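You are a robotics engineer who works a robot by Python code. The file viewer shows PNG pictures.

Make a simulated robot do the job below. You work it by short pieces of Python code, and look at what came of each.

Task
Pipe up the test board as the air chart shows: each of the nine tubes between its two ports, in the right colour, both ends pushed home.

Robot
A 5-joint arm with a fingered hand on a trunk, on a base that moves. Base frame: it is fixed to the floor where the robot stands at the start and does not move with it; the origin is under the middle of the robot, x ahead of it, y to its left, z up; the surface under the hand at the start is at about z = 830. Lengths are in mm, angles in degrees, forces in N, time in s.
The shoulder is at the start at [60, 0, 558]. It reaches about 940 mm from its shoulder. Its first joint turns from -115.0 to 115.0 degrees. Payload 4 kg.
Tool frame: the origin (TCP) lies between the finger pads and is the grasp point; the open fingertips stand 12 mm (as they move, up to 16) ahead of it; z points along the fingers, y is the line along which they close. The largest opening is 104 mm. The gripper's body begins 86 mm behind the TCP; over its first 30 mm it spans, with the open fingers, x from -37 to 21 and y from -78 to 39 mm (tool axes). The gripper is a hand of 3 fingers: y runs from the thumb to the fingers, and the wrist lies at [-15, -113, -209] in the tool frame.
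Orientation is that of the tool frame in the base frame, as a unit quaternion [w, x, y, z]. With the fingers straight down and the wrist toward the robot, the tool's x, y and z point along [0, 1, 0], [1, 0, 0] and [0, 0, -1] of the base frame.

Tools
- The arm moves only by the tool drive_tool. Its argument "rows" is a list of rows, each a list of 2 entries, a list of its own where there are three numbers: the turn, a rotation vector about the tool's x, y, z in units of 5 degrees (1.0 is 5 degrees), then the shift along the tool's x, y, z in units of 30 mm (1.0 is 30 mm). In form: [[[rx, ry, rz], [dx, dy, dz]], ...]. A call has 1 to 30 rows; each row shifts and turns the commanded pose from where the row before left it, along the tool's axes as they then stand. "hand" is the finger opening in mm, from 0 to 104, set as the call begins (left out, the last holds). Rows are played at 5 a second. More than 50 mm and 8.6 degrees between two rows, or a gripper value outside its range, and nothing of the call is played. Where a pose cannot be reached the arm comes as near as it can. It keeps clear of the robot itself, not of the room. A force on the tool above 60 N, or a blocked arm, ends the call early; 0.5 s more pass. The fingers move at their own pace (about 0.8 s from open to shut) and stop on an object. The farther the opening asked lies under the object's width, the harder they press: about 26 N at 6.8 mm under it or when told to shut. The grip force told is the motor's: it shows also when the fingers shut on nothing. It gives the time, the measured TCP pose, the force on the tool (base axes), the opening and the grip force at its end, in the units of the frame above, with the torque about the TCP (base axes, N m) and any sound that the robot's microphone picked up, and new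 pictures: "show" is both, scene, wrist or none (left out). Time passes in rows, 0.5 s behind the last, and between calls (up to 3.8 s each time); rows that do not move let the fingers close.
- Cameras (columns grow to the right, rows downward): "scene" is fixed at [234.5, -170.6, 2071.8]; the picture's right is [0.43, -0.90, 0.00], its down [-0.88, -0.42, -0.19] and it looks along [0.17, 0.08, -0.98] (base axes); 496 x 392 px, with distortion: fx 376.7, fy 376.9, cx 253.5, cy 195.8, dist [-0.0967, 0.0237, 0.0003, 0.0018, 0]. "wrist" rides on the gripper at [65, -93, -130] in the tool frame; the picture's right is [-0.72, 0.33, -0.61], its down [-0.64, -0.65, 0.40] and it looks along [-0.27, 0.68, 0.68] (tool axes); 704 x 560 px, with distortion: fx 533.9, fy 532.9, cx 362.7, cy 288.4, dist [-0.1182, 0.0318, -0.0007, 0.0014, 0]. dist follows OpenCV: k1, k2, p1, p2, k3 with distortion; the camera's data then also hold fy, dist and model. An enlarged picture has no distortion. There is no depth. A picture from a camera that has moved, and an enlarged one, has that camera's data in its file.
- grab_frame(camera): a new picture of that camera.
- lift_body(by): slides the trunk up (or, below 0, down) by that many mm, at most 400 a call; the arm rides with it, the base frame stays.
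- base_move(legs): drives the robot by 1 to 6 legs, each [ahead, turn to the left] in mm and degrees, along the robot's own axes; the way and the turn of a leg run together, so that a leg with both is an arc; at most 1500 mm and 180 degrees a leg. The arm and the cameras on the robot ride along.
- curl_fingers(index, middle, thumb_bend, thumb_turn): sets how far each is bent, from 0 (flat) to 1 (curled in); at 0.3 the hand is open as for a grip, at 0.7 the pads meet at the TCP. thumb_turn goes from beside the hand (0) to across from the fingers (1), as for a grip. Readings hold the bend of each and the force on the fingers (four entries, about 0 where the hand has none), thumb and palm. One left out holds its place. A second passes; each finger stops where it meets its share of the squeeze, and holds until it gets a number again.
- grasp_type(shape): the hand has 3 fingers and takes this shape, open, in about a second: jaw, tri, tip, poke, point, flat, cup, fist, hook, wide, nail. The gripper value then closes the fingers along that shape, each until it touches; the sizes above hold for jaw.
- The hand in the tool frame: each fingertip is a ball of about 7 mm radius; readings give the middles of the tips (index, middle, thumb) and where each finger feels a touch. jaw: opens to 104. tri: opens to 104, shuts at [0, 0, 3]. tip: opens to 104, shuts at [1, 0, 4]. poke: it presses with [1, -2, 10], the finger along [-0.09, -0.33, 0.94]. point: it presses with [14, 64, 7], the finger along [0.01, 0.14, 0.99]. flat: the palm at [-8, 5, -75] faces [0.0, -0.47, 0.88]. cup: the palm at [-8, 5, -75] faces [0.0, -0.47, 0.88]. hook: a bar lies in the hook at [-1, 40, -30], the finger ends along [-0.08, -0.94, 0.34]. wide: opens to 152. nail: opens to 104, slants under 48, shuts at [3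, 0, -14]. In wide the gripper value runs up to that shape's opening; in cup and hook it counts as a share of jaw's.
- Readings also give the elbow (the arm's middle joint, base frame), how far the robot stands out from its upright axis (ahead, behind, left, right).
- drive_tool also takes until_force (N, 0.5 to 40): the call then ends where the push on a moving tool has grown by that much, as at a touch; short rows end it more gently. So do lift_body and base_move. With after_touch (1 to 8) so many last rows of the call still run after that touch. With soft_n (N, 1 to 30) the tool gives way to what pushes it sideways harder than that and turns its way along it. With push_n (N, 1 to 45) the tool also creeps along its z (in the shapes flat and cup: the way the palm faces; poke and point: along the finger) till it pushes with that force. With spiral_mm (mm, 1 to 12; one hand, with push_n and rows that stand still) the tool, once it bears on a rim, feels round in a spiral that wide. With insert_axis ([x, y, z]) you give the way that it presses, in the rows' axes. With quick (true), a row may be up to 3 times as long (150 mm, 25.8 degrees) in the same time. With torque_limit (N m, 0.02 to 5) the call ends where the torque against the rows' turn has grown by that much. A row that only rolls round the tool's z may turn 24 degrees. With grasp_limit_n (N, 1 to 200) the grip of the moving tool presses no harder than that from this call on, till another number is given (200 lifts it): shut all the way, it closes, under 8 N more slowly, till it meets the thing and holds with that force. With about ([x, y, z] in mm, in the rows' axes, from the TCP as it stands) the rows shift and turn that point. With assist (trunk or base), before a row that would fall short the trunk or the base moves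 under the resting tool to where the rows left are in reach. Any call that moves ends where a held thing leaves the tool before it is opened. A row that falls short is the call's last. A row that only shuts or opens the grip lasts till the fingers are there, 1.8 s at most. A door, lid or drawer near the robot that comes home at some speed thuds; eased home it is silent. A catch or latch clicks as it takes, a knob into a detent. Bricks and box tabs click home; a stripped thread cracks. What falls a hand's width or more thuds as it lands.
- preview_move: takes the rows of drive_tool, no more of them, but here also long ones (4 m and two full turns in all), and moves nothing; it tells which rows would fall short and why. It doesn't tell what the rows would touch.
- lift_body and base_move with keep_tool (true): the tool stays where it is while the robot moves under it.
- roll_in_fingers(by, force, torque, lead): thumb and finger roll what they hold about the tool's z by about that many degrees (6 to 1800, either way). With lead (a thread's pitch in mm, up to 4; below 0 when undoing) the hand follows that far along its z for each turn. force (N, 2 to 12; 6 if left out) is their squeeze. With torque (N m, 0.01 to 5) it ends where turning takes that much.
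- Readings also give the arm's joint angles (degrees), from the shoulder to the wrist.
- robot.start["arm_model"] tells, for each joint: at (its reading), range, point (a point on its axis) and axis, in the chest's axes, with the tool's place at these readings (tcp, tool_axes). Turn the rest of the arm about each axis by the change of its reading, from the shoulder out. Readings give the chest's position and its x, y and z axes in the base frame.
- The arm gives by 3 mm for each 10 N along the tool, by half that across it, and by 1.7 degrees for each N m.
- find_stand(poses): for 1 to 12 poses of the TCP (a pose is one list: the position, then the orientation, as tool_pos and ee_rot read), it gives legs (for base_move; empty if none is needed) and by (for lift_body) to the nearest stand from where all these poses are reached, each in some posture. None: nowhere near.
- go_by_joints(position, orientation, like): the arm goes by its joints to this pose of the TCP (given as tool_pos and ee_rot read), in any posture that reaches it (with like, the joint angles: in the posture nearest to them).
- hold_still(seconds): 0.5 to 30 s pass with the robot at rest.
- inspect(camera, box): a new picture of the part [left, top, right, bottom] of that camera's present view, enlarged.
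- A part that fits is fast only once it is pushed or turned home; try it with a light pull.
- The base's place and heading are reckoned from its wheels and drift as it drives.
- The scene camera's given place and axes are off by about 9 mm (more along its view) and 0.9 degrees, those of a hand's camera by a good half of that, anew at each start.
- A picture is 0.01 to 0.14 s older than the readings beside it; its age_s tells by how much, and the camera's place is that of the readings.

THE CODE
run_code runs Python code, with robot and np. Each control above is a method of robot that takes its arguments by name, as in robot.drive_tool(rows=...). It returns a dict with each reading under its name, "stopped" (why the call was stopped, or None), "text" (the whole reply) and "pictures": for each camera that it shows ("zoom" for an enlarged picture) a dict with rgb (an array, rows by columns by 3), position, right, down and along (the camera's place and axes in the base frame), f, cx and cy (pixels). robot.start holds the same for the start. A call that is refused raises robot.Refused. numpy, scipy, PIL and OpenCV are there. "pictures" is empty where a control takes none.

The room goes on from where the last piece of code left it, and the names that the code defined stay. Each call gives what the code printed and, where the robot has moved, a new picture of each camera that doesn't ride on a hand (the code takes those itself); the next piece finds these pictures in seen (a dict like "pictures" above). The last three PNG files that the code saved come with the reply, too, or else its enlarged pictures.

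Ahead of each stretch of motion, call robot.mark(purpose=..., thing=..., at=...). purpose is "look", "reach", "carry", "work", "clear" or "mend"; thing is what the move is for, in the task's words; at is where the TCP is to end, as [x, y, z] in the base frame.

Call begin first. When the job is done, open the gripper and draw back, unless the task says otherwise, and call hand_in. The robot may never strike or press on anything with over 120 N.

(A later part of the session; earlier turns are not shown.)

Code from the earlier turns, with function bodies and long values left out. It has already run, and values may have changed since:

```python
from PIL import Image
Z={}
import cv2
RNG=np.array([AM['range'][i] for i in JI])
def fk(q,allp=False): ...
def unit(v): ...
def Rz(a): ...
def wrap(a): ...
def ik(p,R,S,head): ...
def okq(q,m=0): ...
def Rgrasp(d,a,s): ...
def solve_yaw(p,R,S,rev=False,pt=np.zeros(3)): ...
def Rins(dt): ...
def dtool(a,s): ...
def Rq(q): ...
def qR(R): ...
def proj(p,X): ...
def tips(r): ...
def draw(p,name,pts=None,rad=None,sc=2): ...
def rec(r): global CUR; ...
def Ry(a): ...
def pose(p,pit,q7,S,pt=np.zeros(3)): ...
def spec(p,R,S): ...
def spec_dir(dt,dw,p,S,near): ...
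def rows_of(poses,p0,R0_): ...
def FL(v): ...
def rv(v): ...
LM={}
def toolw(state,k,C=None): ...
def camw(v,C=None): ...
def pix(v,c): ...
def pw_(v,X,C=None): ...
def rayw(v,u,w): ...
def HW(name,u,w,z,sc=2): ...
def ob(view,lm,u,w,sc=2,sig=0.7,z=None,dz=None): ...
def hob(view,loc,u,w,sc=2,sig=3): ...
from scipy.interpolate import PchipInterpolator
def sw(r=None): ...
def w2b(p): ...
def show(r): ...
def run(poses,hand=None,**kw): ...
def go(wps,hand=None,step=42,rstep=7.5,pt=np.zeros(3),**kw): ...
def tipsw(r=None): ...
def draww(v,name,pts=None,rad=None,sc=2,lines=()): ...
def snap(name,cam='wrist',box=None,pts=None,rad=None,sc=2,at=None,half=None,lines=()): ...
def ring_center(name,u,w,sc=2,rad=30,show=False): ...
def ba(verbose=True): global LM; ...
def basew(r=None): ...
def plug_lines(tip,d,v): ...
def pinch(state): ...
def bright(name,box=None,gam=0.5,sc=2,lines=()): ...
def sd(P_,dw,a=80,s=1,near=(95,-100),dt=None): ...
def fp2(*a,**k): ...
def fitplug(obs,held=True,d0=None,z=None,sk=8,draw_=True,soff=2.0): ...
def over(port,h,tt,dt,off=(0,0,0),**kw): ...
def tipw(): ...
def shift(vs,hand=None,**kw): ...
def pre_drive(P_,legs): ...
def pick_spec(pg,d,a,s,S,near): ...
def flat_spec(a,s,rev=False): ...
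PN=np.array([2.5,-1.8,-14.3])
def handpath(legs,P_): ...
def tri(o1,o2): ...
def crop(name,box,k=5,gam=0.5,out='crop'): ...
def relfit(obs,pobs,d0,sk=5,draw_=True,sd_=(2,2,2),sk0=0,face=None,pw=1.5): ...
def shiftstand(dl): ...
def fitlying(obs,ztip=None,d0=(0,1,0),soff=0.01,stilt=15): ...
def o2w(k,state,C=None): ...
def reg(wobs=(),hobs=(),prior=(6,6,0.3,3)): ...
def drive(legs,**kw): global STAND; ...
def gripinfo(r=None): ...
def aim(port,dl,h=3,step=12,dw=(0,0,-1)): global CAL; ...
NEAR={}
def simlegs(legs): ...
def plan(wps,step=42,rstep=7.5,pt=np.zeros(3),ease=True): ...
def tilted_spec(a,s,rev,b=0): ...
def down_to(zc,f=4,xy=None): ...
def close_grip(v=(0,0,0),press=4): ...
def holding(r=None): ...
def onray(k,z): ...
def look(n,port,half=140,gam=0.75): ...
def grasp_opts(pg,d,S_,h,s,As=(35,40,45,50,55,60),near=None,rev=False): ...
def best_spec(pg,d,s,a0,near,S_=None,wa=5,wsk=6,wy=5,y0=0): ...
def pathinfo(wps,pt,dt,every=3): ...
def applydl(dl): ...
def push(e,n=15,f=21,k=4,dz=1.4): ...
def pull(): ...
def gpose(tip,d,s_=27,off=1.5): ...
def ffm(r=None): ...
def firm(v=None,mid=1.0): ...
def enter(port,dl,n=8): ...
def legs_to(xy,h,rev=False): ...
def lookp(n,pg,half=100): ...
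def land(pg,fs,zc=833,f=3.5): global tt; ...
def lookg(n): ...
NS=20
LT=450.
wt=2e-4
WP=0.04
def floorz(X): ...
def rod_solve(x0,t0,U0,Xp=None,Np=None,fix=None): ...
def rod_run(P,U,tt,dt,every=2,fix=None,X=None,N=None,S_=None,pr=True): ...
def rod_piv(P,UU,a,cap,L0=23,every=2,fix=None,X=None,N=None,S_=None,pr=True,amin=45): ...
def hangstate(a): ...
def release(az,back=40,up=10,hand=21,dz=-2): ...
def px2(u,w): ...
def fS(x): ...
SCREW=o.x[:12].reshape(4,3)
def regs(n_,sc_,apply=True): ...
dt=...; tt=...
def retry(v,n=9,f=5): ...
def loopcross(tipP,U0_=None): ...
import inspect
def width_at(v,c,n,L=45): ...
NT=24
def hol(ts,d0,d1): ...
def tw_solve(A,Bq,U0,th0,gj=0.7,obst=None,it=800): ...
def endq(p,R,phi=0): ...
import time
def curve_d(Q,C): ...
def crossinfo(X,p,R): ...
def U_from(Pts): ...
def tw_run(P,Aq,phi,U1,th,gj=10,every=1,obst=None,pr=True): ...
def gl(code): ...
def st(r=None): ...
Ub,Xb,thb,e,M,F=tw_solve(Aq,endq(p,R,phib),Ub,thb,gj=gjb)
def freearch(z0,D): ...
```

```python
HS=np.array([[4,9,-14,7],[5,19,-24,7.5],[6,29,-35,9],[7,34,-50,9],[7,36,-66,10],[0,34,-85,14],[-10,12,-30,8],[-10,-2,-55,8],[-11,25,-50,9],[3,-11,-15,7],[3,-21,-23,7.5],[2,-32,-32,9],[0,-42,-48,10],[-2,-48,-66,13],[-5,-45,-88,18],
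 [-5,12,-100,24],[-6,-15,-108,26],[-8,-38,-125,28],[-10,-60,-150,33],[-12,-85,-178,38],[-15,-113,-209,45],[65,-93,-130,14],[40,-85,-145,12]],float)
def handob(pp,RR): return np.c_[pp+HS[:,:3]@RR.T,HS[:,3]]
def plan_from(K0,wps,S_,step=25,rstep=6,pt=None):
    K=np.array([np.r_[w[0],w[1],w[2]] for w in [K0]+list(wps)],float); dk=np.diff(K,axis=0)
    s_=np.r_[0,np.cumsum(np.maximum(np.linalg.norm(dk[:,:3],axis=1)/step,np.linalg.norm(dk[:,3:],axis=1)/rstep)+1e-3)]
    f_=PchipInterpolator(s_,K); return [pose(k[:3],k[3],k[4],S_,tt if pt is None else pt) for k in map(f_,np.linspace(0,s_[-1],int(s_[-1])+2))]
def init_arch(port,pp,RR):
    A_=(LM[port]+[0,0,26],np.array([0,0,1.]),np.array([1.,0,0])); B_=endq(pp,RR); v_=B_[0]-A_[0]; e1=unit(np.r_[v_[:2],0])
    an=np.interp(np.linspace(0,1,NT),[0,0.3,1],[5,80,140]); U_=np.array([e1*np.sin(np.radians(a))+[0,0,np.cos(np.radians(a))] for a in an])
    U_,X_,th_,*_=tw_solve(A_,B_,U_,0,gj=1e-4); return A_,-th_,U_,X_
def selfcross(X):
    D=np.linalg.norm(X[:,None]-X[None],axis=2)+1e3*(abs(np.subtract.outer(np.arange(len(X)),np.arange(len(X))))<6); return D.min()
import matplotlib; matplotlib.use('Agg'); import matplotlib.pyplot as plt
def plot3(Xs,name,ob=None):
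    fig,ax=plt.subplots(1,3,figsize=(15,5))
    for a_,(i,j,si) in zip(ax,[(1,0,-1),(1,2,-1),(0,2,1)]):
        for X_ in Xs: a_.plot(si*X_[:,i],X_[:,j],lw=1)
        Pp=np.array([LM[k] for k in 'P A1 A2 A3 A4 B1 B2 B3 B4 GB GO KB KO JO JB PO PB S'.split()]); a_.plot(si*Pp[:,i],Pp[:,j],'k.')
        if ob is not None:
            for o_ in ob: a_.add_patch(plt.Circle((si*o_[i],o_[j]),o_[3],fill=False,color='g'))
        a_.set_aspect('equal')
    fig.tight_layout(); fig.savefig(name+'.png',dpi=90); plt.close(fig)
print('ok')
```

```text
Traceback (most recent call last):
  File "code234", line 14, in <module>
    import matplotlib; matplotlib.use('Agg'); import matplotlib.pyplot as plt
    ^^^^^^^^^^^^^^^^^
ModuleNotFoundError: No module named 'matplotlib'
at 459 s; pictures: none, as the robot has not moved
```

```python
def plot3(Xs,name,ob=None,cols=None):
    im=np.full((1000,1400,3),255,np.uint8); Pp=np.array([LM[k] for k in 'P A1 A2 A3 A4 B1 B2 B3 B4 GB GO KB KO JO JB PO PB S'.split()])
    vs=[lambda X:np.c_[-X[:,1]+50,620-X[:,0]],lambda X:np.c_[-X[:,1]+50,960-(X[:,2]-831)],lambda X:np.c_[X[:,0]+780,960-(X[:,2]-831)]]
    for v_ in vs:
        for q in v_(Pp): cv2.circle(im,(int(q[0]),int(q[1])),5,(0,0,0),-1)
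        for i,X_ in enumerate(Xs):
            w=i/max(1,len(Xs)-1); cv2.polylines(im,[v_(X_).astype(np.int32)],False,cols[i] if cols else (int(255*w),0,int(255*(1-w))),2 if (cols or i==len(Xs)-1) else 1,cv2.LINE_AA)
        if ob is not None:
            for q,o_ in zip(v_(ob),ob): cv2.circle(im,(int(q[0]),int(q[1])),int(o_[3]),(0,160,0),1,cv2.LINE_AA)
    Image.fromarray(im).save(name+'.png')
def tw_path(P,A_,phi,U_,th_,obst=None,every=3,S_=None,gj=10):
    S_=sw()[2] if S_ is None else S_; Xs=[]
    for i,(pp,RR) in enumerate(P):
        U_,X_,th_,e_,M_,F_=tw_solve(A_,endq(pp,RR,phi),U_,th_,gj=gj,obst=None if obst is None else obst(pp,RR),it=300)
        if i%every==every-1 or i==len(P)-1:
            Xs.append(X_); ho=handob(pp,RR); Xd=np.vstack([X_[:-3],(X_[:-3]+X_[1:-2])/2]); gap=(np.linalg.norm(Xd[:,None]-ho[None,:,:3],axis=2)-ho[:,3]-3).min()
            print('%2d'%i,np.round(pp+RR@tt),np.round(spec(pp,RR,S_)),'th %.0f e %.0f'%(np.degrees(th_),e_),'cross',np.round(crossinfo(X_,pp,RR)),'My %.1f |M| %.1f'%(M_@RR[:,1],np.linalg.norm(M_)),'handgap %.0f self %.0f'%(gap,selfcross(X_)))
    return U_,Xs,th_
tt_keep,dt_keep=tt.copy(),dt.copy()
dt=dtool(52,1); tt=PN+28*dt
SM=sw()[2].copy()
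K0=([420,-110,838],138,33); P0_=pose(np.array(K0[0],float),138,33,SM,tt); print(P0_[1]@dt,P0_[1][:,1])
A_,ph_,U_,X_=init_arch('A2',*P0_)
w_=sd(LM['PO']+[0,0,20],(0,0,-1),dt=dt,near=(119,-66)); print(w_)
t_=time.time()
P=plan_from(K0,[([400,-140,930],130,0),([320,-300,960],121,-50),([250,-480,950],119,-66),([265,-590,930],119,-66),w_],SM)
U2,Xs,th2=tw_path(P,A_,ph_,U_,0); plot3([X_]+Xs,'sim',handob(*P[-1])); print(time.time()-t_)
```

```text
[ 0.   1.  -0.3] [ 1. -0.  0.]
(array([ 290.9, -645.7,  906.5]), np.float64(119.45143436955021), np.float64(-64.81731205057586))
 2 [ 416. -115.  878.] [135.  22.] th -5 e 22 cross [-12. 361.] My 3.2 |M| 4.0 handgap 20 self 106
 5 [ 404. -133.  923.] [131.   5.] th -14 e 25 cross [-34. 168.] My 1.4 |M| 4.9 handgap 22 self 107
 8 [ 386. -166.  942.] [127. -13.] th -24 e 28 cross [-42. 165.] My 0.1 |M| 5.9 handgap 23 self 107
11 [ 357. -222.  954.] [124. -33.] th -25 e 30 cross [-30. 168.] My 0.1 |M| 3.6 handgap 23 self 107
14 [ 326. -287.  960.] [121. -48.] th -7 e 31 cross [-35. 165.] My -0.9 |M| 1.2 handgap 24 self 106
17 [ 294. -351.  959.] [120. -57.] th 14 e 33 cross [-39. 163.] My -1.2 |M| 1.2 handgap 25 self 105
20 [ 262. -419.  955.] [119. -64.] th 26 e 39 cross [-48. 156.] My -0.5 |M| 1.2 handgap 24 self 101
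23 [ 250. -489.  949.] [119. -66.] th 27 e 46 cross [-65. 141.] My -0.8 |M| 3.7 handgap 25 self 96
26 [ 259. -561.  937.] [119. -66.] th 25 e 54 cross [-79. 119.] My -3.6 |M| 6.4 handgap 28 self 91
29 [ 279. -626.  916.] [119. -65.] th 24 e 61 cross [86. 92.] My -8.1 |M| 9.1 handgap 32 self 86
30 [ 291. -646.  906.] [119. -65.] th 24 e 64 cross [82. 31.] My -9.6 |M| 10.0 handgap 33 self 83
0.7517697811126709
at 459 s; pictures: sim.png
```

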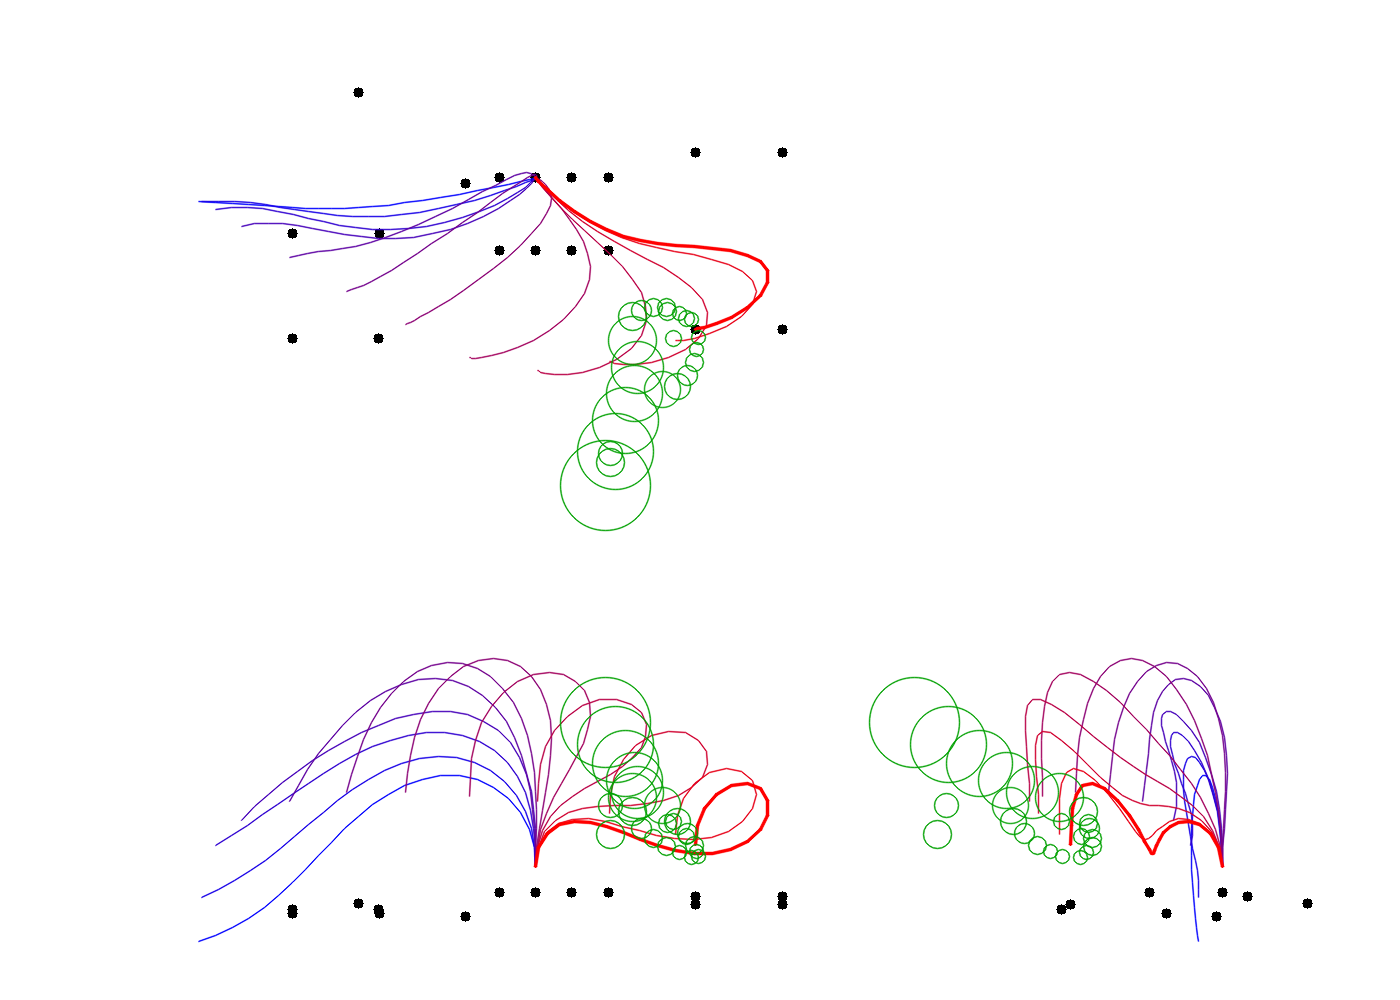

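```python
FIN={'2A':Xs[-1]}
def simcarry(port,start,spk,mids,dest,every=5,name=None):
    K0=(start,*spk); P0_=pose(np.array(start,float),*spk,SM,tt); A_,ph_,U_,X_=init_arch(port,*P0_)
    w_=sd(LM[dest]+[0,0,-10],(0,0,-1),dt=dt,near=(119,-66)); print(port,dest,P0_[1]@dt,w_)
    P=plan_from(K0,mids+[(w_[0]+[0,0,40],w_[1],w_[2]),w_],SM); U2,Xs,th2=tw_path(P,A_,ph_,U_,0,every=every); return Xs,P
Xs,P=simcarry('B2',[345,-110,838],(138,33),[([330,-140,930],130,0),([260,-300,960],121,-50),([220,-480,950],119,-66),([245,-650,930],119,-66)],'PB'); FIN['2B']=Xs[-1]; plot3(Xs,'sim',handob(*P[-1]))
Xs,P=simcarry('A1',[400,-75,838],(138,33),[([400,-130,930],130,0)],'GO',8); FIN['1A']=Xs[-1]
Xs,P=simcarry('A3',[450,-140,838],(138,33),[([400,-180,930],130,0)],'KO',8); FIN['3A']=Xs[-1]
Xs,P=simcarry('B1',[370,-75,838],(138,33),[([380,-130,930],130,0)],'GB',8); FIN['1B']=Xs[-1]
Xs,P=simcarry('B3',[330,-140,838],(138,33),[([320,-170,930],130,0)],'KB',8); FIN['3B']=Xs[-1]
plot3(list(FIN.values())+[Xb],'sim2',cols=[(0,0,255) if 'A' in k else (120,120,120) for k in FIN]+[(120,120,120)])
```

```text
B2 PB [-0.   1.  -0.3] (array([ 290.8, -732.6,  876.5]), np.float64(119.45143436979956), np.float64(-64.81731204987067))
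 4 [ 336. -127.  913.] [132.  10.] th -11 e 24 cross [-33. 168.] My 2.3 |M| 4.5 handgap 21 self 107
 9 [ 307. -187.  948.] [126. -22.] th -26 e 29 cross [-40. 165.] My 0.5 |M| 5.5 handgap 23 self 107
14 [ 261. -296.  960.] [121. -49.] th -5 e 31 cross [-34. 165.] My -0.6 |M| 0.9 handgap 24 self 105
19 [ 227. -415.  955.] [119. -63.] th 21 e 39 cross [-37. 162.] My 0.2 |M| 0.3 handgap 24 self 100
24 [ 224. -539.  944.] [119. -66.] th 21 e 53 cross [-68. 137.] My -0.9 |M| 4.1 handgap 26 self 90
29 [ 249. -661.  929.] [119. -66.] th 21 e 66 cross [64. 16.] My -11.0 |M| 11.2 handgap 32 self 69
34 [ 291. -733.  876.] [119. -65.] th 35 e 80 cross [52. 15.] My -15.5 |M| 16.8 handgap 20 self 58
A1 GO [-0.   1.  -0.3] (array([ 386.6, -329.1,  868. ]), np.float64(119.45143436987975), np.float64(-64.81731204974604))
 7 [ 400. -146.  930.] [129.  -7.] th -19 e 29 cross [-43. 164.] My 2.5 |M| 6.5 handgap 21 self 105
15 [ 388. -312.  917.] [120. -60.] th -13 e 36 cross [-12. 171.] My 3.3 |M| 3.5 handgap 21 self 100
19 [ 387. -329.  868.] [119. -65.] th -11 e 34 cross [-19. 178.] My 5.4 |M| 5.6 handgap 19 self 99
A3 KO [ 0.1  1.  -0.3] (array([ 281., -329.,  872.]), np.float64(119.4514343691196), np.float64(-64.81731205167571))
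 7 [ 389. -192.  930.] [129.  -7.] th -13 e 25 cross [-24. 170.] My 1.7 |M| 3.7 handgap 22 self 107
15 [ 290. -316.  920.] [120. -60.] th 4 e 28 cross [-47. 160.] My -2.8 |M| 3.0 handgap 26 self 108
19 [ 281. -329.  872.] [119. -65.] th 8 e 26 cross [-40. 163.] My -2.4 |M| 2.4 handgap 26 self 108
B1 GB [-0.   1.  -0.3] (array([ 386.6, -242.7,  868. ]), np.float64(119.4514343699459), np.float64(-64.8173120495015))
 7 [ 381. -141.  930.] [129.  -7.] th -20 e 29 cross [-46. 163.] My 3.5 |M| 6.5 handgap 20 self 105
15 [ 386. -234.  917.] [120. -60.] th -33 e 37 cross [-28. 166.] My 1.4 |M| 1.5 handgap 23 self 102
19 [ 387. -243.  868.] [119. -65.] th -35 e 36 cross [-69. 150.] My 4.1 |M| 10.1 handgap 19 self 101
B3 KB [ 0.   1.  -0.3] (array([ 281.1, -242.5,  872. ]), np.float64(119.45143436931083), np.float64(-64.81731205104856))
 7 [ 317. -177.  930.] [129.  -7.] th -22 e 27 cross [-44. 164.] My -0.6 |M| 6.1 handgap 24 self 107
15 [ 284. -237.  920.] [120. -60.] th -46 e 36 cross [-79. 135.] My -6.0 |M| 8.6 handgap 29 self 106
19 [ 281. -243.  872.] [119. -65.] th -44 e 34 cross [-52. 155.] My -1.8 |M| 1.8 handgap 26 self 106
at 459 s; pictures: sim.png, sim2.png
```

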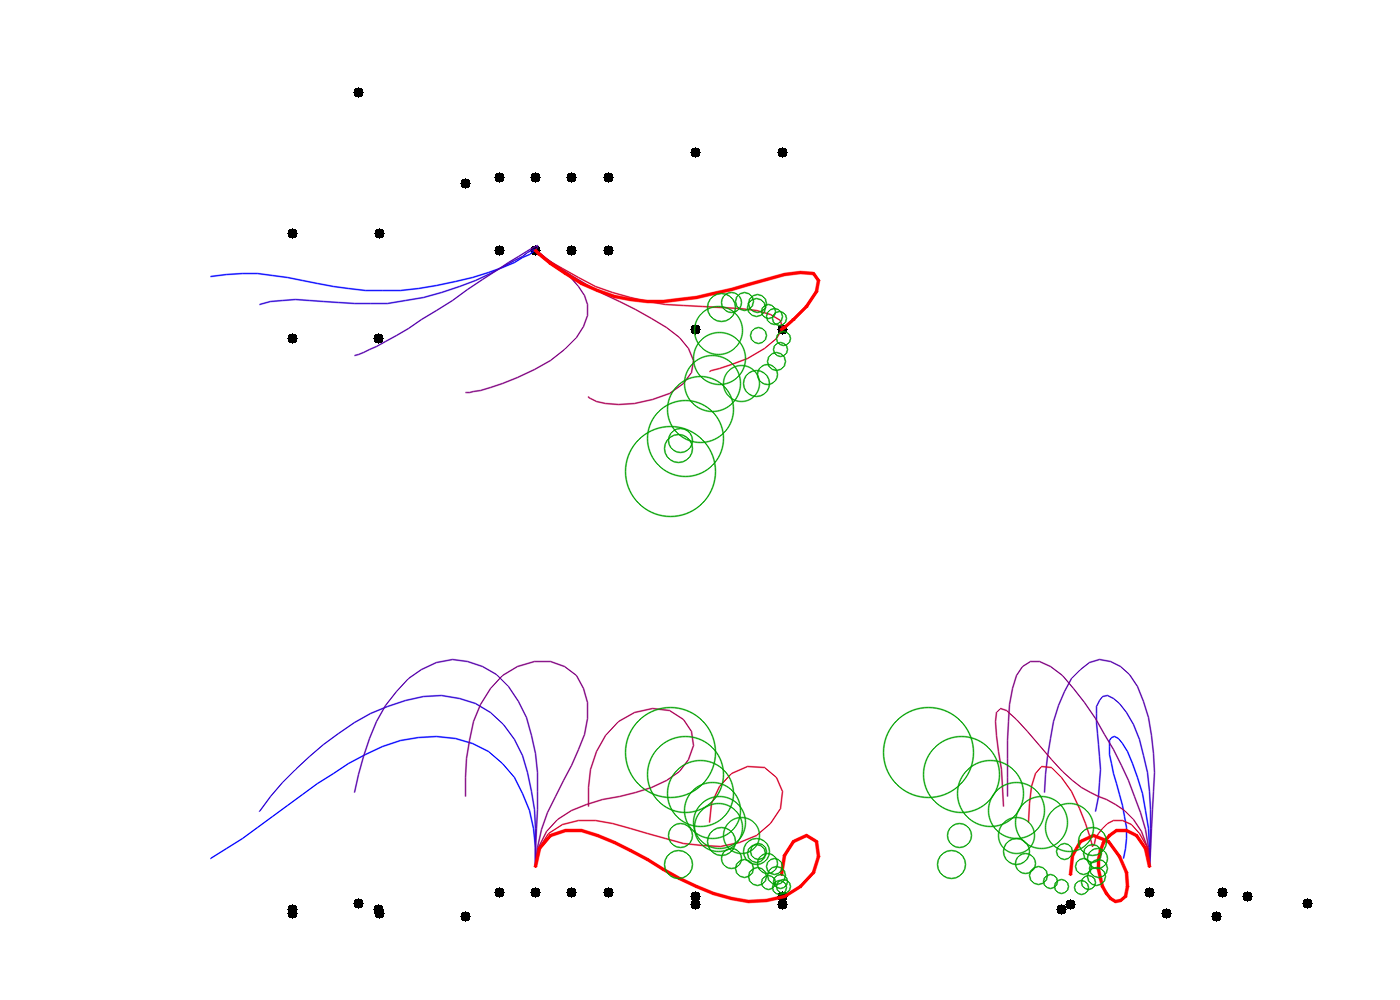

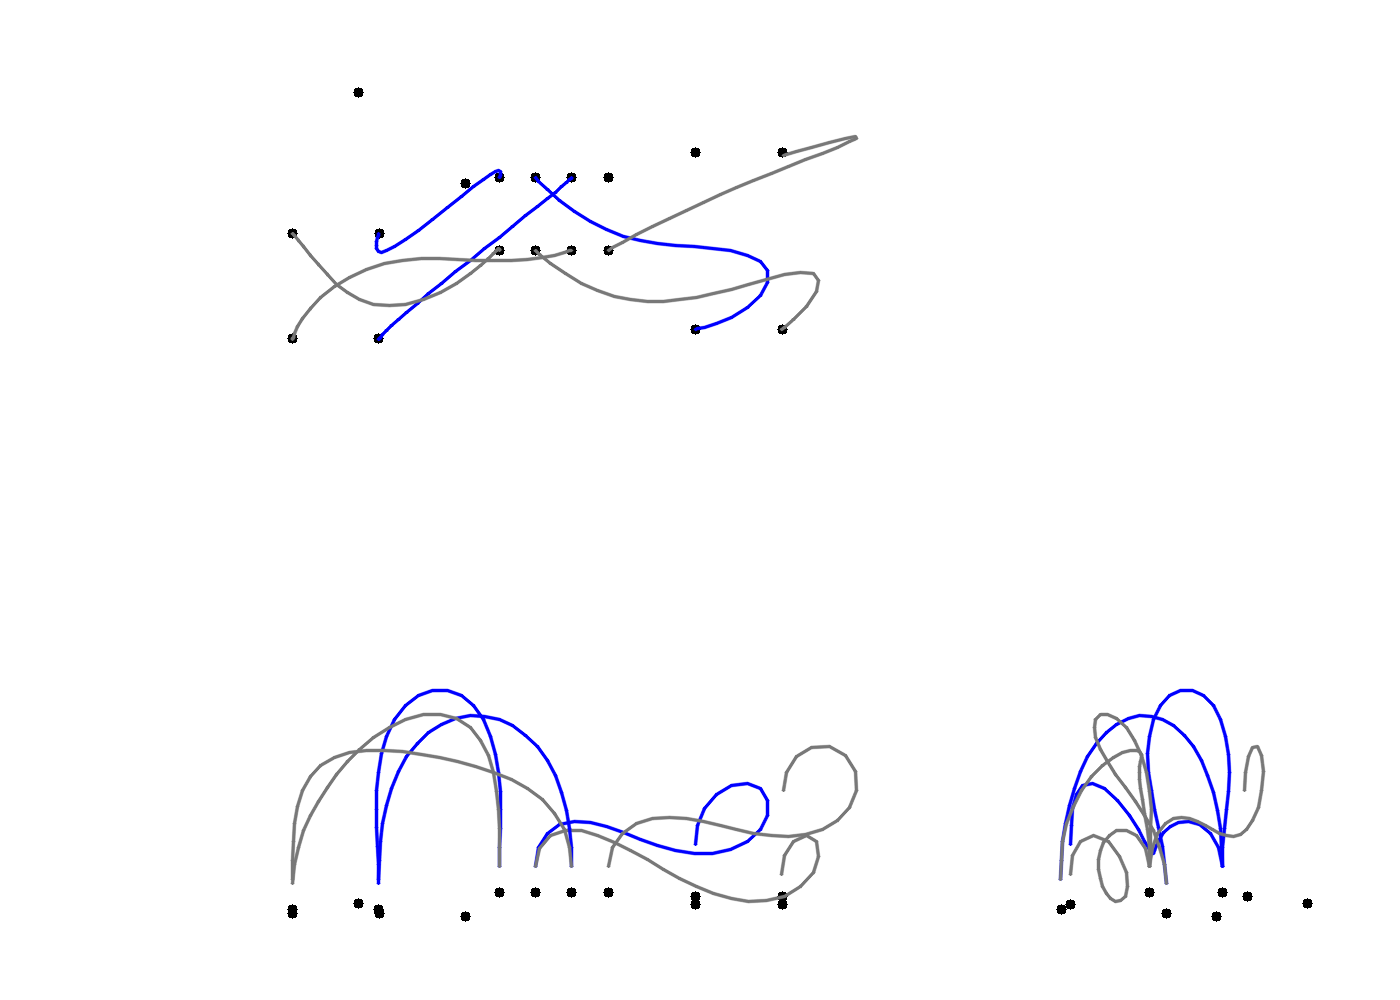

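```python
tt,dt=tt_keep,dt_keep
p,R,S,hd=sw(); hb=-unit(np.r_[R[:2,2],0]); t_=tipw()
robot.mark(purpose='clear',thing='white tube plug at JAW BACK',at=w2b([400,-715,1010]))
z_=np.array([0,0,-1.5])
r=shift([z_*0.7,z_,z_+hb*1,z_+hb*7+[0,0,3],z_+hb*15+[0,0,12],z_+hb*22+[-4,0,35],z_+hb*26+[-18,0,65],z_+hb*28+[-45,0,95],z_+hb*28+[-70,0,105]],hand=21)
snap('w141',sc=1); snap('s141','scene',at=[430,-660,950],half=60)
```

```text
t 461.6 stop None | p [ 389.6 -715.7 1011.2] spec [118.7 -66.3] F [0.2 0.4 0.1] M [31. -6.  0.] gap 21.2 grip 0.0 ff [0.1, 0.0, 0.0, 0.0, 0.0, 0.1]
   > joints allow a turn about the tool's z of: [0.0, 0.0]
at 462 s; pictures: scene, w141.png, s141.png
```

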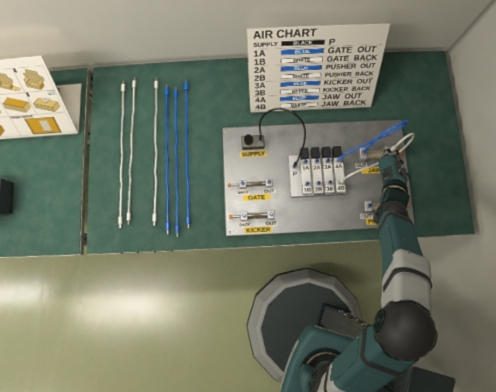

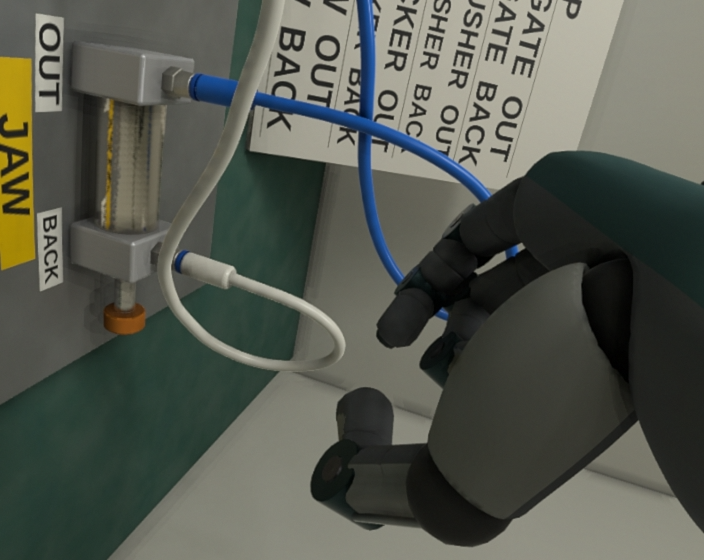

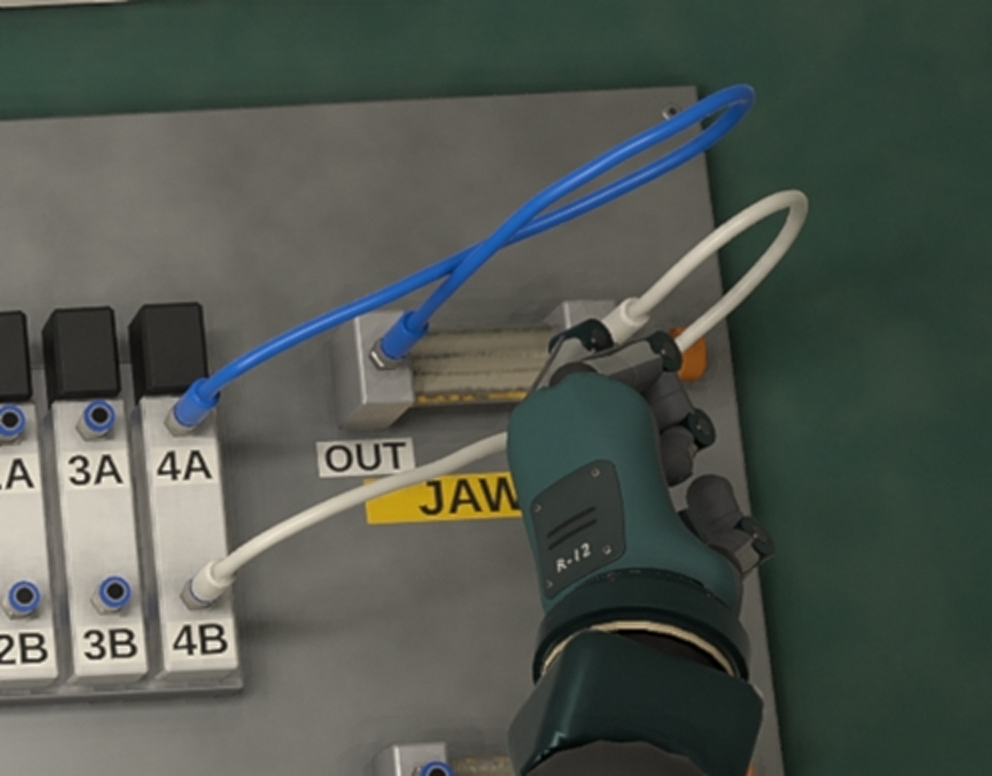

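```python
snap('s142','scene',at=[275,-20,838],half=28,pts=np.vstack([np.array(NEAR[k]) for k in ('b3','b2','b1','w4')]))
print(basew()); legs=legs_to([-125,205],66); print(legs,simlegs(legs)); print(handpath(legs,[205,-700,985]))
pathinfo([([300,-715,1005],145,-80),([205,-700,985],175,-95)],PN,dtool(50,1))
print(RNG)
```

```text
(array([-185.6, -478.7]), np.float64(67.93856749948175))
[[348.9, 35.0], [348.9, -36.9]] (array([-125.4,  205. ]), np.float64(66.0), array([-101. ,  259.8]), ('edge gap', 133, 'leg/wall gap', 46))
[[ 293.5 -403.2  985. ]
 [ 288.6  -93.5  985. ]
 [ 267.9  -63.8  985. ]
 [ 257.7  -29.1  985. ]]
pt [ 332.4 -713.4 1010.5] spec [135. -75.] plug az -171 el -73 y az 25 el -16 cam [ 208. -629. 1071.] wr [ 219. -627. 1185.] J [ 96.  24. 115.  -4.]
pt [ 272.8 -713.7  999.9] spec [154. -84.] plug az -178 el -55 y az 36 el -30 cam [ 170. -646. 1105.] wr [ 217. -650. 1209.] J [ 99.  22. 112.  19.]
pt [ 213.  -702.4  986.9] spec [172. -94.] plug az -180 el -37 y az 55 el -37 cam [ 141. -662. 1126.] wr [ 217. -670. 1210.] J [101.  24. 110.  39.]
pt [ 205. -700.  985.] spec [175. -95.] plug az -180 el -35 y az 58 el -37 cam [ 138. -664. 1128.] wr [ 218. -673. 1208.] J [101.  24. 109.  42.]
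10 rows
[[-112.  112.]
 [ -18.  155.]
 [   2.  147.]
 [-115.  115.]
 [-172.  172.]]
at 462 s; pictures: s142.png
```

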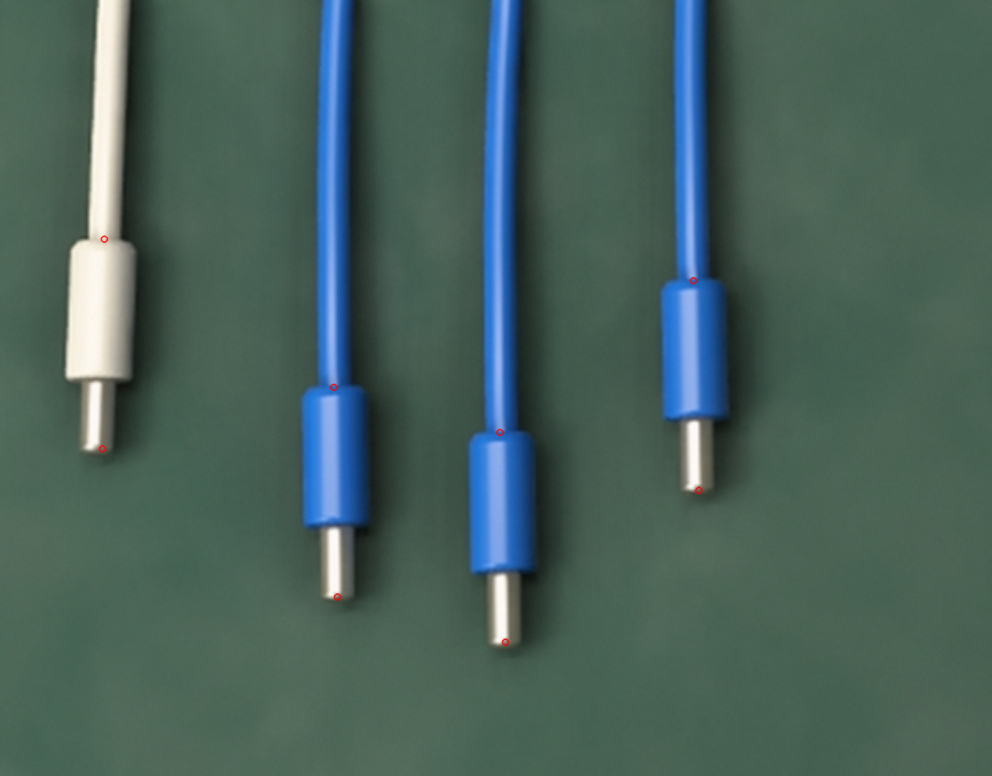

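```python
tip=NEAR['b3'][0].copy(); d=unit(NEAR['b3'][0]-NEAR['b3'][1]); pg=gpose(tip,d,29)
robot.mark(purpose='reach',thing='blue tube for 3A-KICKER OUT, first plug',at=w2b(pg))
r=go([([300,-715,1005],145,-80),([205,-700,985],175,-95)],pt=PN)
r=drive(legs)
p,R,S,hd=sw(); print(p+R@PN,S,hd)
fs=best_spec(pg,d,1,50,(233,-122))
snap('w143',sc=1); snap('s143','scene',at=p,half=45,pts=np.vstack([p+R@s_ for s_ in (SCREW.values() if isinstance(SCREW,dict) else SCREW)]+list(tipsw())))
```

```text
t 464.0 stop None | p [ 204.3 -708.2  974.6] spec [174.9 -95.1] F [ 0.6 -0.6  0.2] M [-37. -26. -20.] gap 21.2 grip 0.1 ff [0.0, 0.1, 0.0, 0.0, 0.0, 0.0]
   > joints allow a turn about the tool's z of: [10.0, 0.0]
plan (array([-124.2,  205.9]), np.float64(66.0), array([-99.8, 260.7]), ('edge gap', 132, 'leg/wall gap', 45))
t 468.1 stop None | p [251.6 -43.  972.5] spec [175.  -94.9] F [-0.6 -0.6  0.1] M [  4. -14.  30.] gap 21.2 grip 0.0 ff [0.0, 0.0, 0.0, 0.0, 0.0, 0.1]
(array([-130.6,  197.2]), np.float64(66.21577250031777))
[252.2 -34.9 984.7] [-106.4  252.1 1131.3] 66.21577250031777
spec [ 231.8 -118.1] a, skew, y tilt [46.8 10.  -4.4] q [ 100.9   87.9   29.7  114.1 -118.1] cam [ 332.1 -129.9  974.4] wrist [ 445.8 -130.7  974.7]
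at 468 s; pictures: scene, w143.png, s143.png
```

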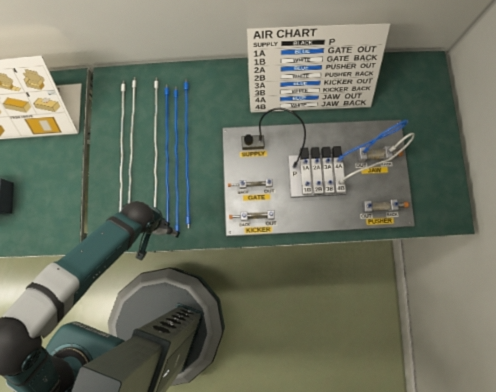

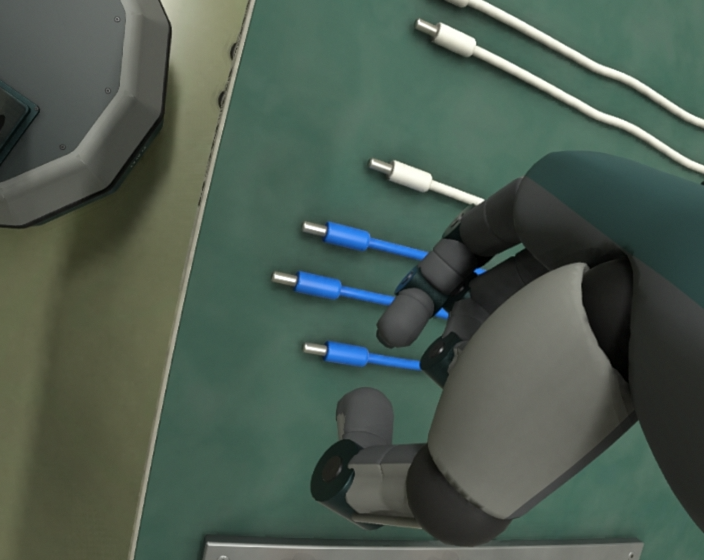

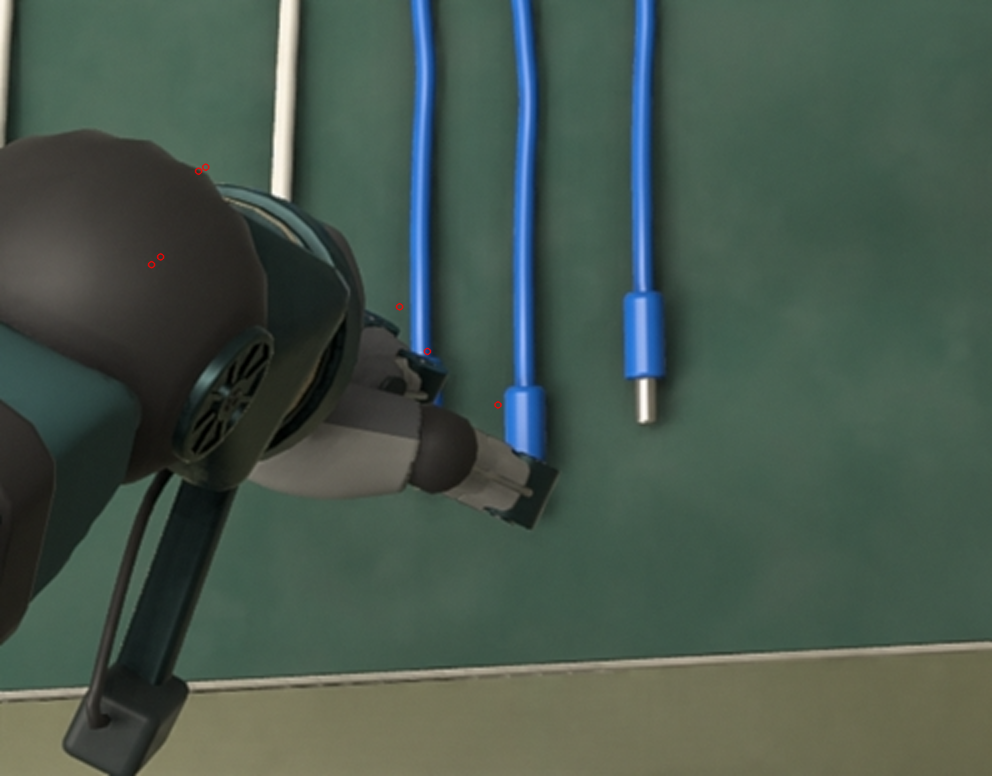

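```python
wob=[('w143',NEAR['b3'][0],304,348,1),('w143',NEAR['b3'][1],368,355,1),('w143',NEAR['b2'][0],273,277,1),('w143',NEAR['b2'][1],340,290,1),('w143',NEAR['b1'][0],304,227,1),('w143',NEAR['b1'][1],370,242,1),('w143',NEAR['w2'][0],416,23,1),('w143',NEAR['w2'][1],474,48,1)]
reg(wob,prior=(30,30,1.0,2))
p,R,S,hd=sw(); print(p+R@PN,S,hd,basew(),np.linalg.norm((pg-S)[:2]))
fs=best_spec(pg,d,1,50,(233,-122))
draww(Z['w143'],'w143',pts=np.vstack([np.array(NEAR[k]) for k in ('b3','b2','b1','w4','w2')]),sc=1)
```

```text
reg: hand moved by [-19.3   2.2  -2.3] stand [-5.1 10.9 -0.7 -2.6] res [ 0.8 -0.2 -0.2  1.   1.  -0.1  0.1 -0.3  0.2 -0.5 -0.9 -0.4  0.1  0.3 -1.5  0.2]
[232.7 -32.7 982.5] [-133.4  244.7 1129. ] 67.73203603221779 (array([-156.1,  189.2]), np.float64(67.73203603221779)) 513.5502413374661
spec [ 231.6 -116.8] a, skew, y tilt [46.4 11.6 -5.3] q None cam [ 335.1 -126.1  975.2] wrist [ 448.8 -123.9  974.6]
at 468 s; pictures: w143.png
```

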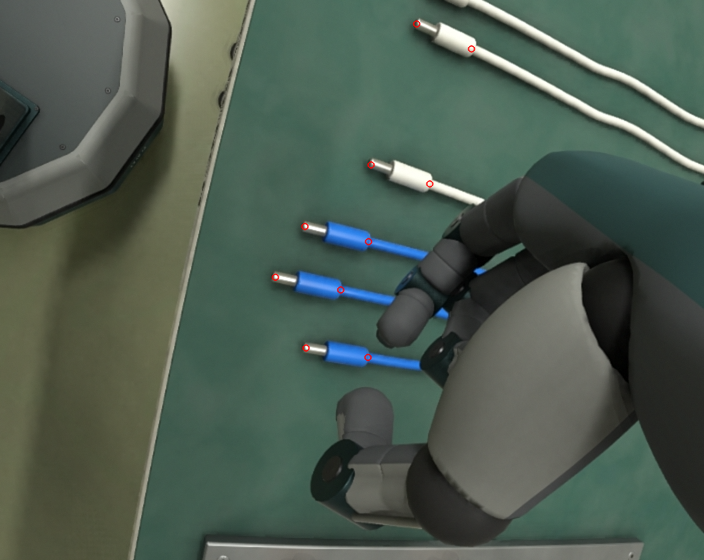

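```python
legs=[[62,-30]]; print(simlegs(legs),handpath(legs,p))
S2=np.r_[simlegs(legs)[2],1129]; print(np.linalg.norm((pg-S2)[:2])); fs=best_spec(pg,d,1,50,(233,-122),S_=S2); print(ik(*pose(pg,*fs,S2,PN),S2,simlegs(legs)[1]))
legs=[[58,-36]]; print(simlegs(legs),handpath(legs,p))
S2=np.r_[simlegs(legs)[2],1129]; print(np.linalg.norm((pg-S2)[:2])); fs=best_spec(pg,d,1,50,(233,-122),S_=S2); print(ik(*pose(pg,*fs,S2,PN),S2,simlegs(legs)[1]))
```

```text
(array([-119.,  238.]), np.float64(37.7), array([-71.5, 274.7]), ('edge gap', 116, 'leg/wall gap', 39)) [[ 175.  -106.7  970.3]
 [ 102.5 -155.4  970.3]]
484.9753654192023
spec [ 232.  -120.6] a, skew, y tilt [47.6  6.9 -2.8] q [ 107.    82.7   40.   109.3 -120.6] cam [ 325.8 -136.4  972.9] wrist [ 439.3 -143.3  975. ]
(array([  77. ,   82.7,   40. ,  109.3, -120.6]), np.float64(4.2881744816286015e-16))
(array([-119.2,  232.7]), np.float64(31.7), array([-68.2, 264.3]), ('edge gap', 118, 'leg/wall gap', 39)) [[ 157.3 -124.9  970.3]
 [  59.9 -181.7  970.3]]
475.4462778082916
spec [ 232.  -120.2] a, skew, y tilt [47.4  7.4 -3.1] q [ 106.3   80.    45.7  106.3 -120.2] cam [ 326.8 -135.4  973.1] wrist [ 440.4 -141.3  975. ]
(array([  70.3,   80. ,   45.7,  106.3, -120.2]), np.float64(3.919177292375919e-15))
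at 468 s; pictures: none, as the robot has not moved
```

```python
r=drive([[62,-32]])
p,R,S,hd=sw(); fs=best_spec(pg,d,1,50,(233,-122))
wps=[([215,-100,945],205,-110),(pg+[0,0,35],*fs)]
pathinfo(wps,PN,dtool(50,1))
r=go(wps,pt=PN,hand=21)
snap('w144',sc=1); lookp(145,pg)
```

```text
plan (array([-118.2,  237.2]), np.float64(35.7), array([-69.5, 272.3]), ('edge gap', 116, 'leg/wall gap', 39))
t 470.1 stop None | p [  84.8 -165.7  969.3] spec [174.9 -94.9] F [-0.4  0.  -0.8] M [-18. -13.  10.] gap 21.2 grip 0.1 ff [0.0, 0.0, 0.0, 0.1, 0.0, 0.0]
(array([-119.4,  236.9]), np.float64(35.31565873709891))
spec [ 232.  -120.5] a, skew, y tilt [47.5  7.1 -2.9] q [  74.4   81.6   42.1  108.4 -120.5] cam [ 326.1 -136.1  973. ] wrist [ 439.6 -142.7  975. ]
pt [ 145.2 -134.7  972.2] spec [ 187. -101.] plug az 158 el -26 y az 48 el -35 cam [ 110. -104. 1127.] wr [ 191. -150. 1192.] J [ 93.  31. 101.  55.]
pt [ 203.  -106.6  951.1] spec [ 201. -108.] plug az 169 el -15 y az 71 el -28 cam [ 186. -119. 1112.] wr [ 284. -154. 1156.] J [85. 42. 87. 72.]
pt [251.1 -78.8 916.8] spec [ 218. -115.] plug az 179 el -5 y az 88 el -16 cam [ 265. -131. 1069.] wr [ 375. -151. 1091.] J [79. 58. 69. 91.]
pt [282.  -57.4 873.5] spec [ 232. -121.] plug az -173 el 3 y az 97 el -3 cam [ 326. -136. 1008.] wr [ 440. -143. 1010.] J [ 74.  76.  46. 109.]
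pt [282.  -57.4 873.5] spec [ 232. -121.] plug az -173 el 3 y az 97 el -3 cam [ 326. -136. 1008.] wr [ 440. -143. 1010.] J [ 74.  76.  46. 109.]
12 rows
t 472.9 stop None | p [273.4 -58.1 860.8] spec [ 232.  -120.7] F [0.3 0.1 0.5] M [-18. -13.   0.] gap 21.2 grip 0.0 ff [0.1, 0.0, 0.0, 0.1, 0.0, 0.1]
   > joints allow a turn about the tool's z of: [0.0, 0.0]
at 473 s; pictures: scene, w144.png, w145b.png, s145.png
```

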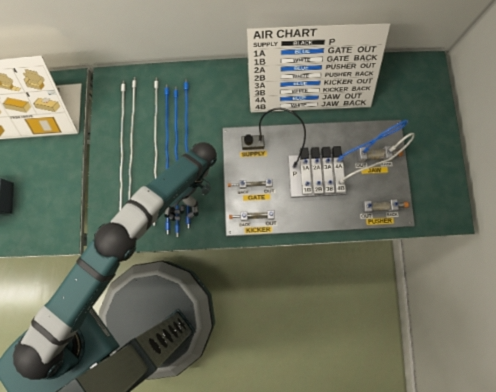

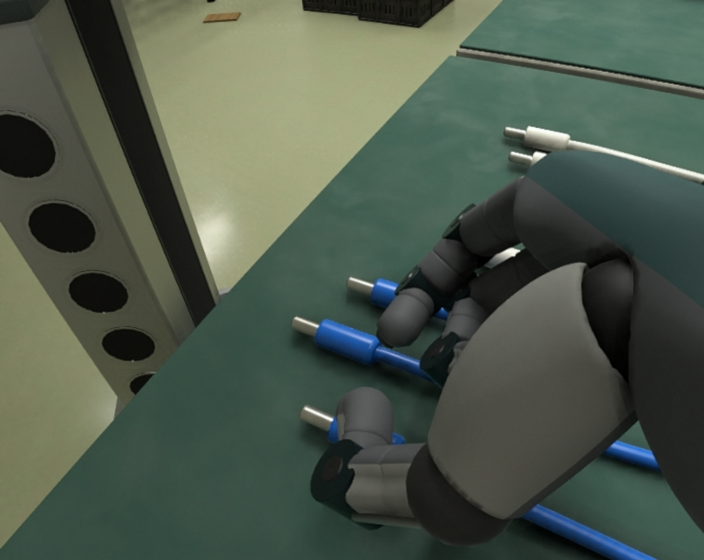

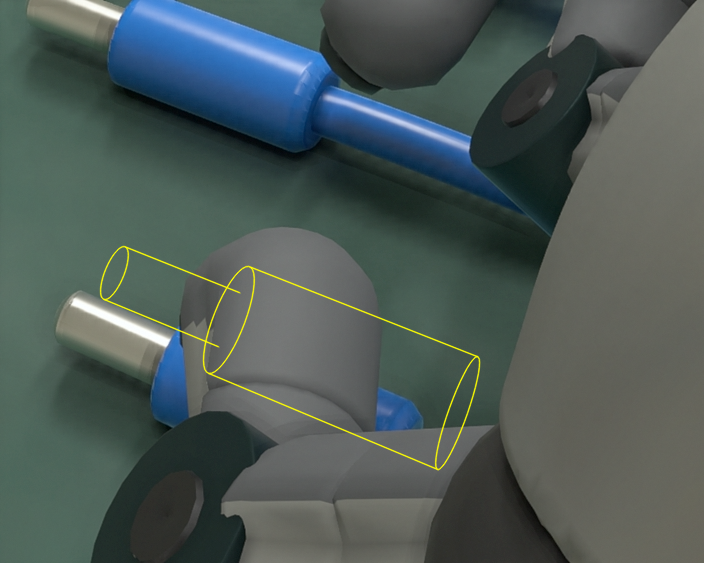

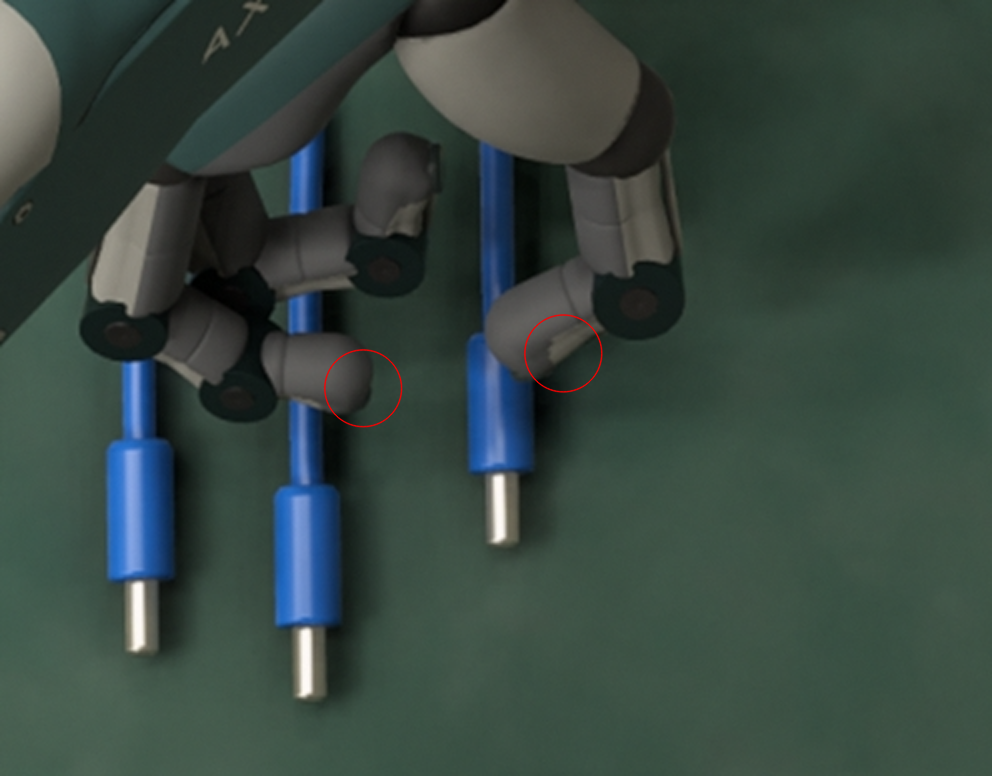

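```python
wob=[('w145',NEAR['b3'][0],70,317,1),('w144',NEAR['b2'][0],294,323,1),('w144',NEAR['b2'][1],378,352,1),('w144',NEAR['b1'][0],349,283,1),('w144',NEAR['w1'][0],505,132,1),('w144',NEAR['w2'][0],510,157,1)]
reg(wob,[('s145',0,332,372),('s145',2,524,330)],prior=(15,15,0.5,2))
p,R,S,hd=sw(); print(p+R@PN,pg)
draww(Z['s145'],'s145',pts=tipsw()[[0,2]],rad=7); bright('w145',sc=1,gam=0.8,lines=plug_lines(tip,d,Z['w145']))
```

```text
reg: hand moved by [3.2 5.7 2.4] stand [-5.5 10.6  0.1 -0.2] res [-0.6 -0.6  0.4 -0.5 -0.7 -0.1  0.  -0.4 -0.7  0.5 -0.5  0.5 -1.3 -0.   1.3  1.4]
[284.6 -52.4 875.4] [282.  -57.4 838.5]
at 473 s; pictures: s145.png, w145b.png
```

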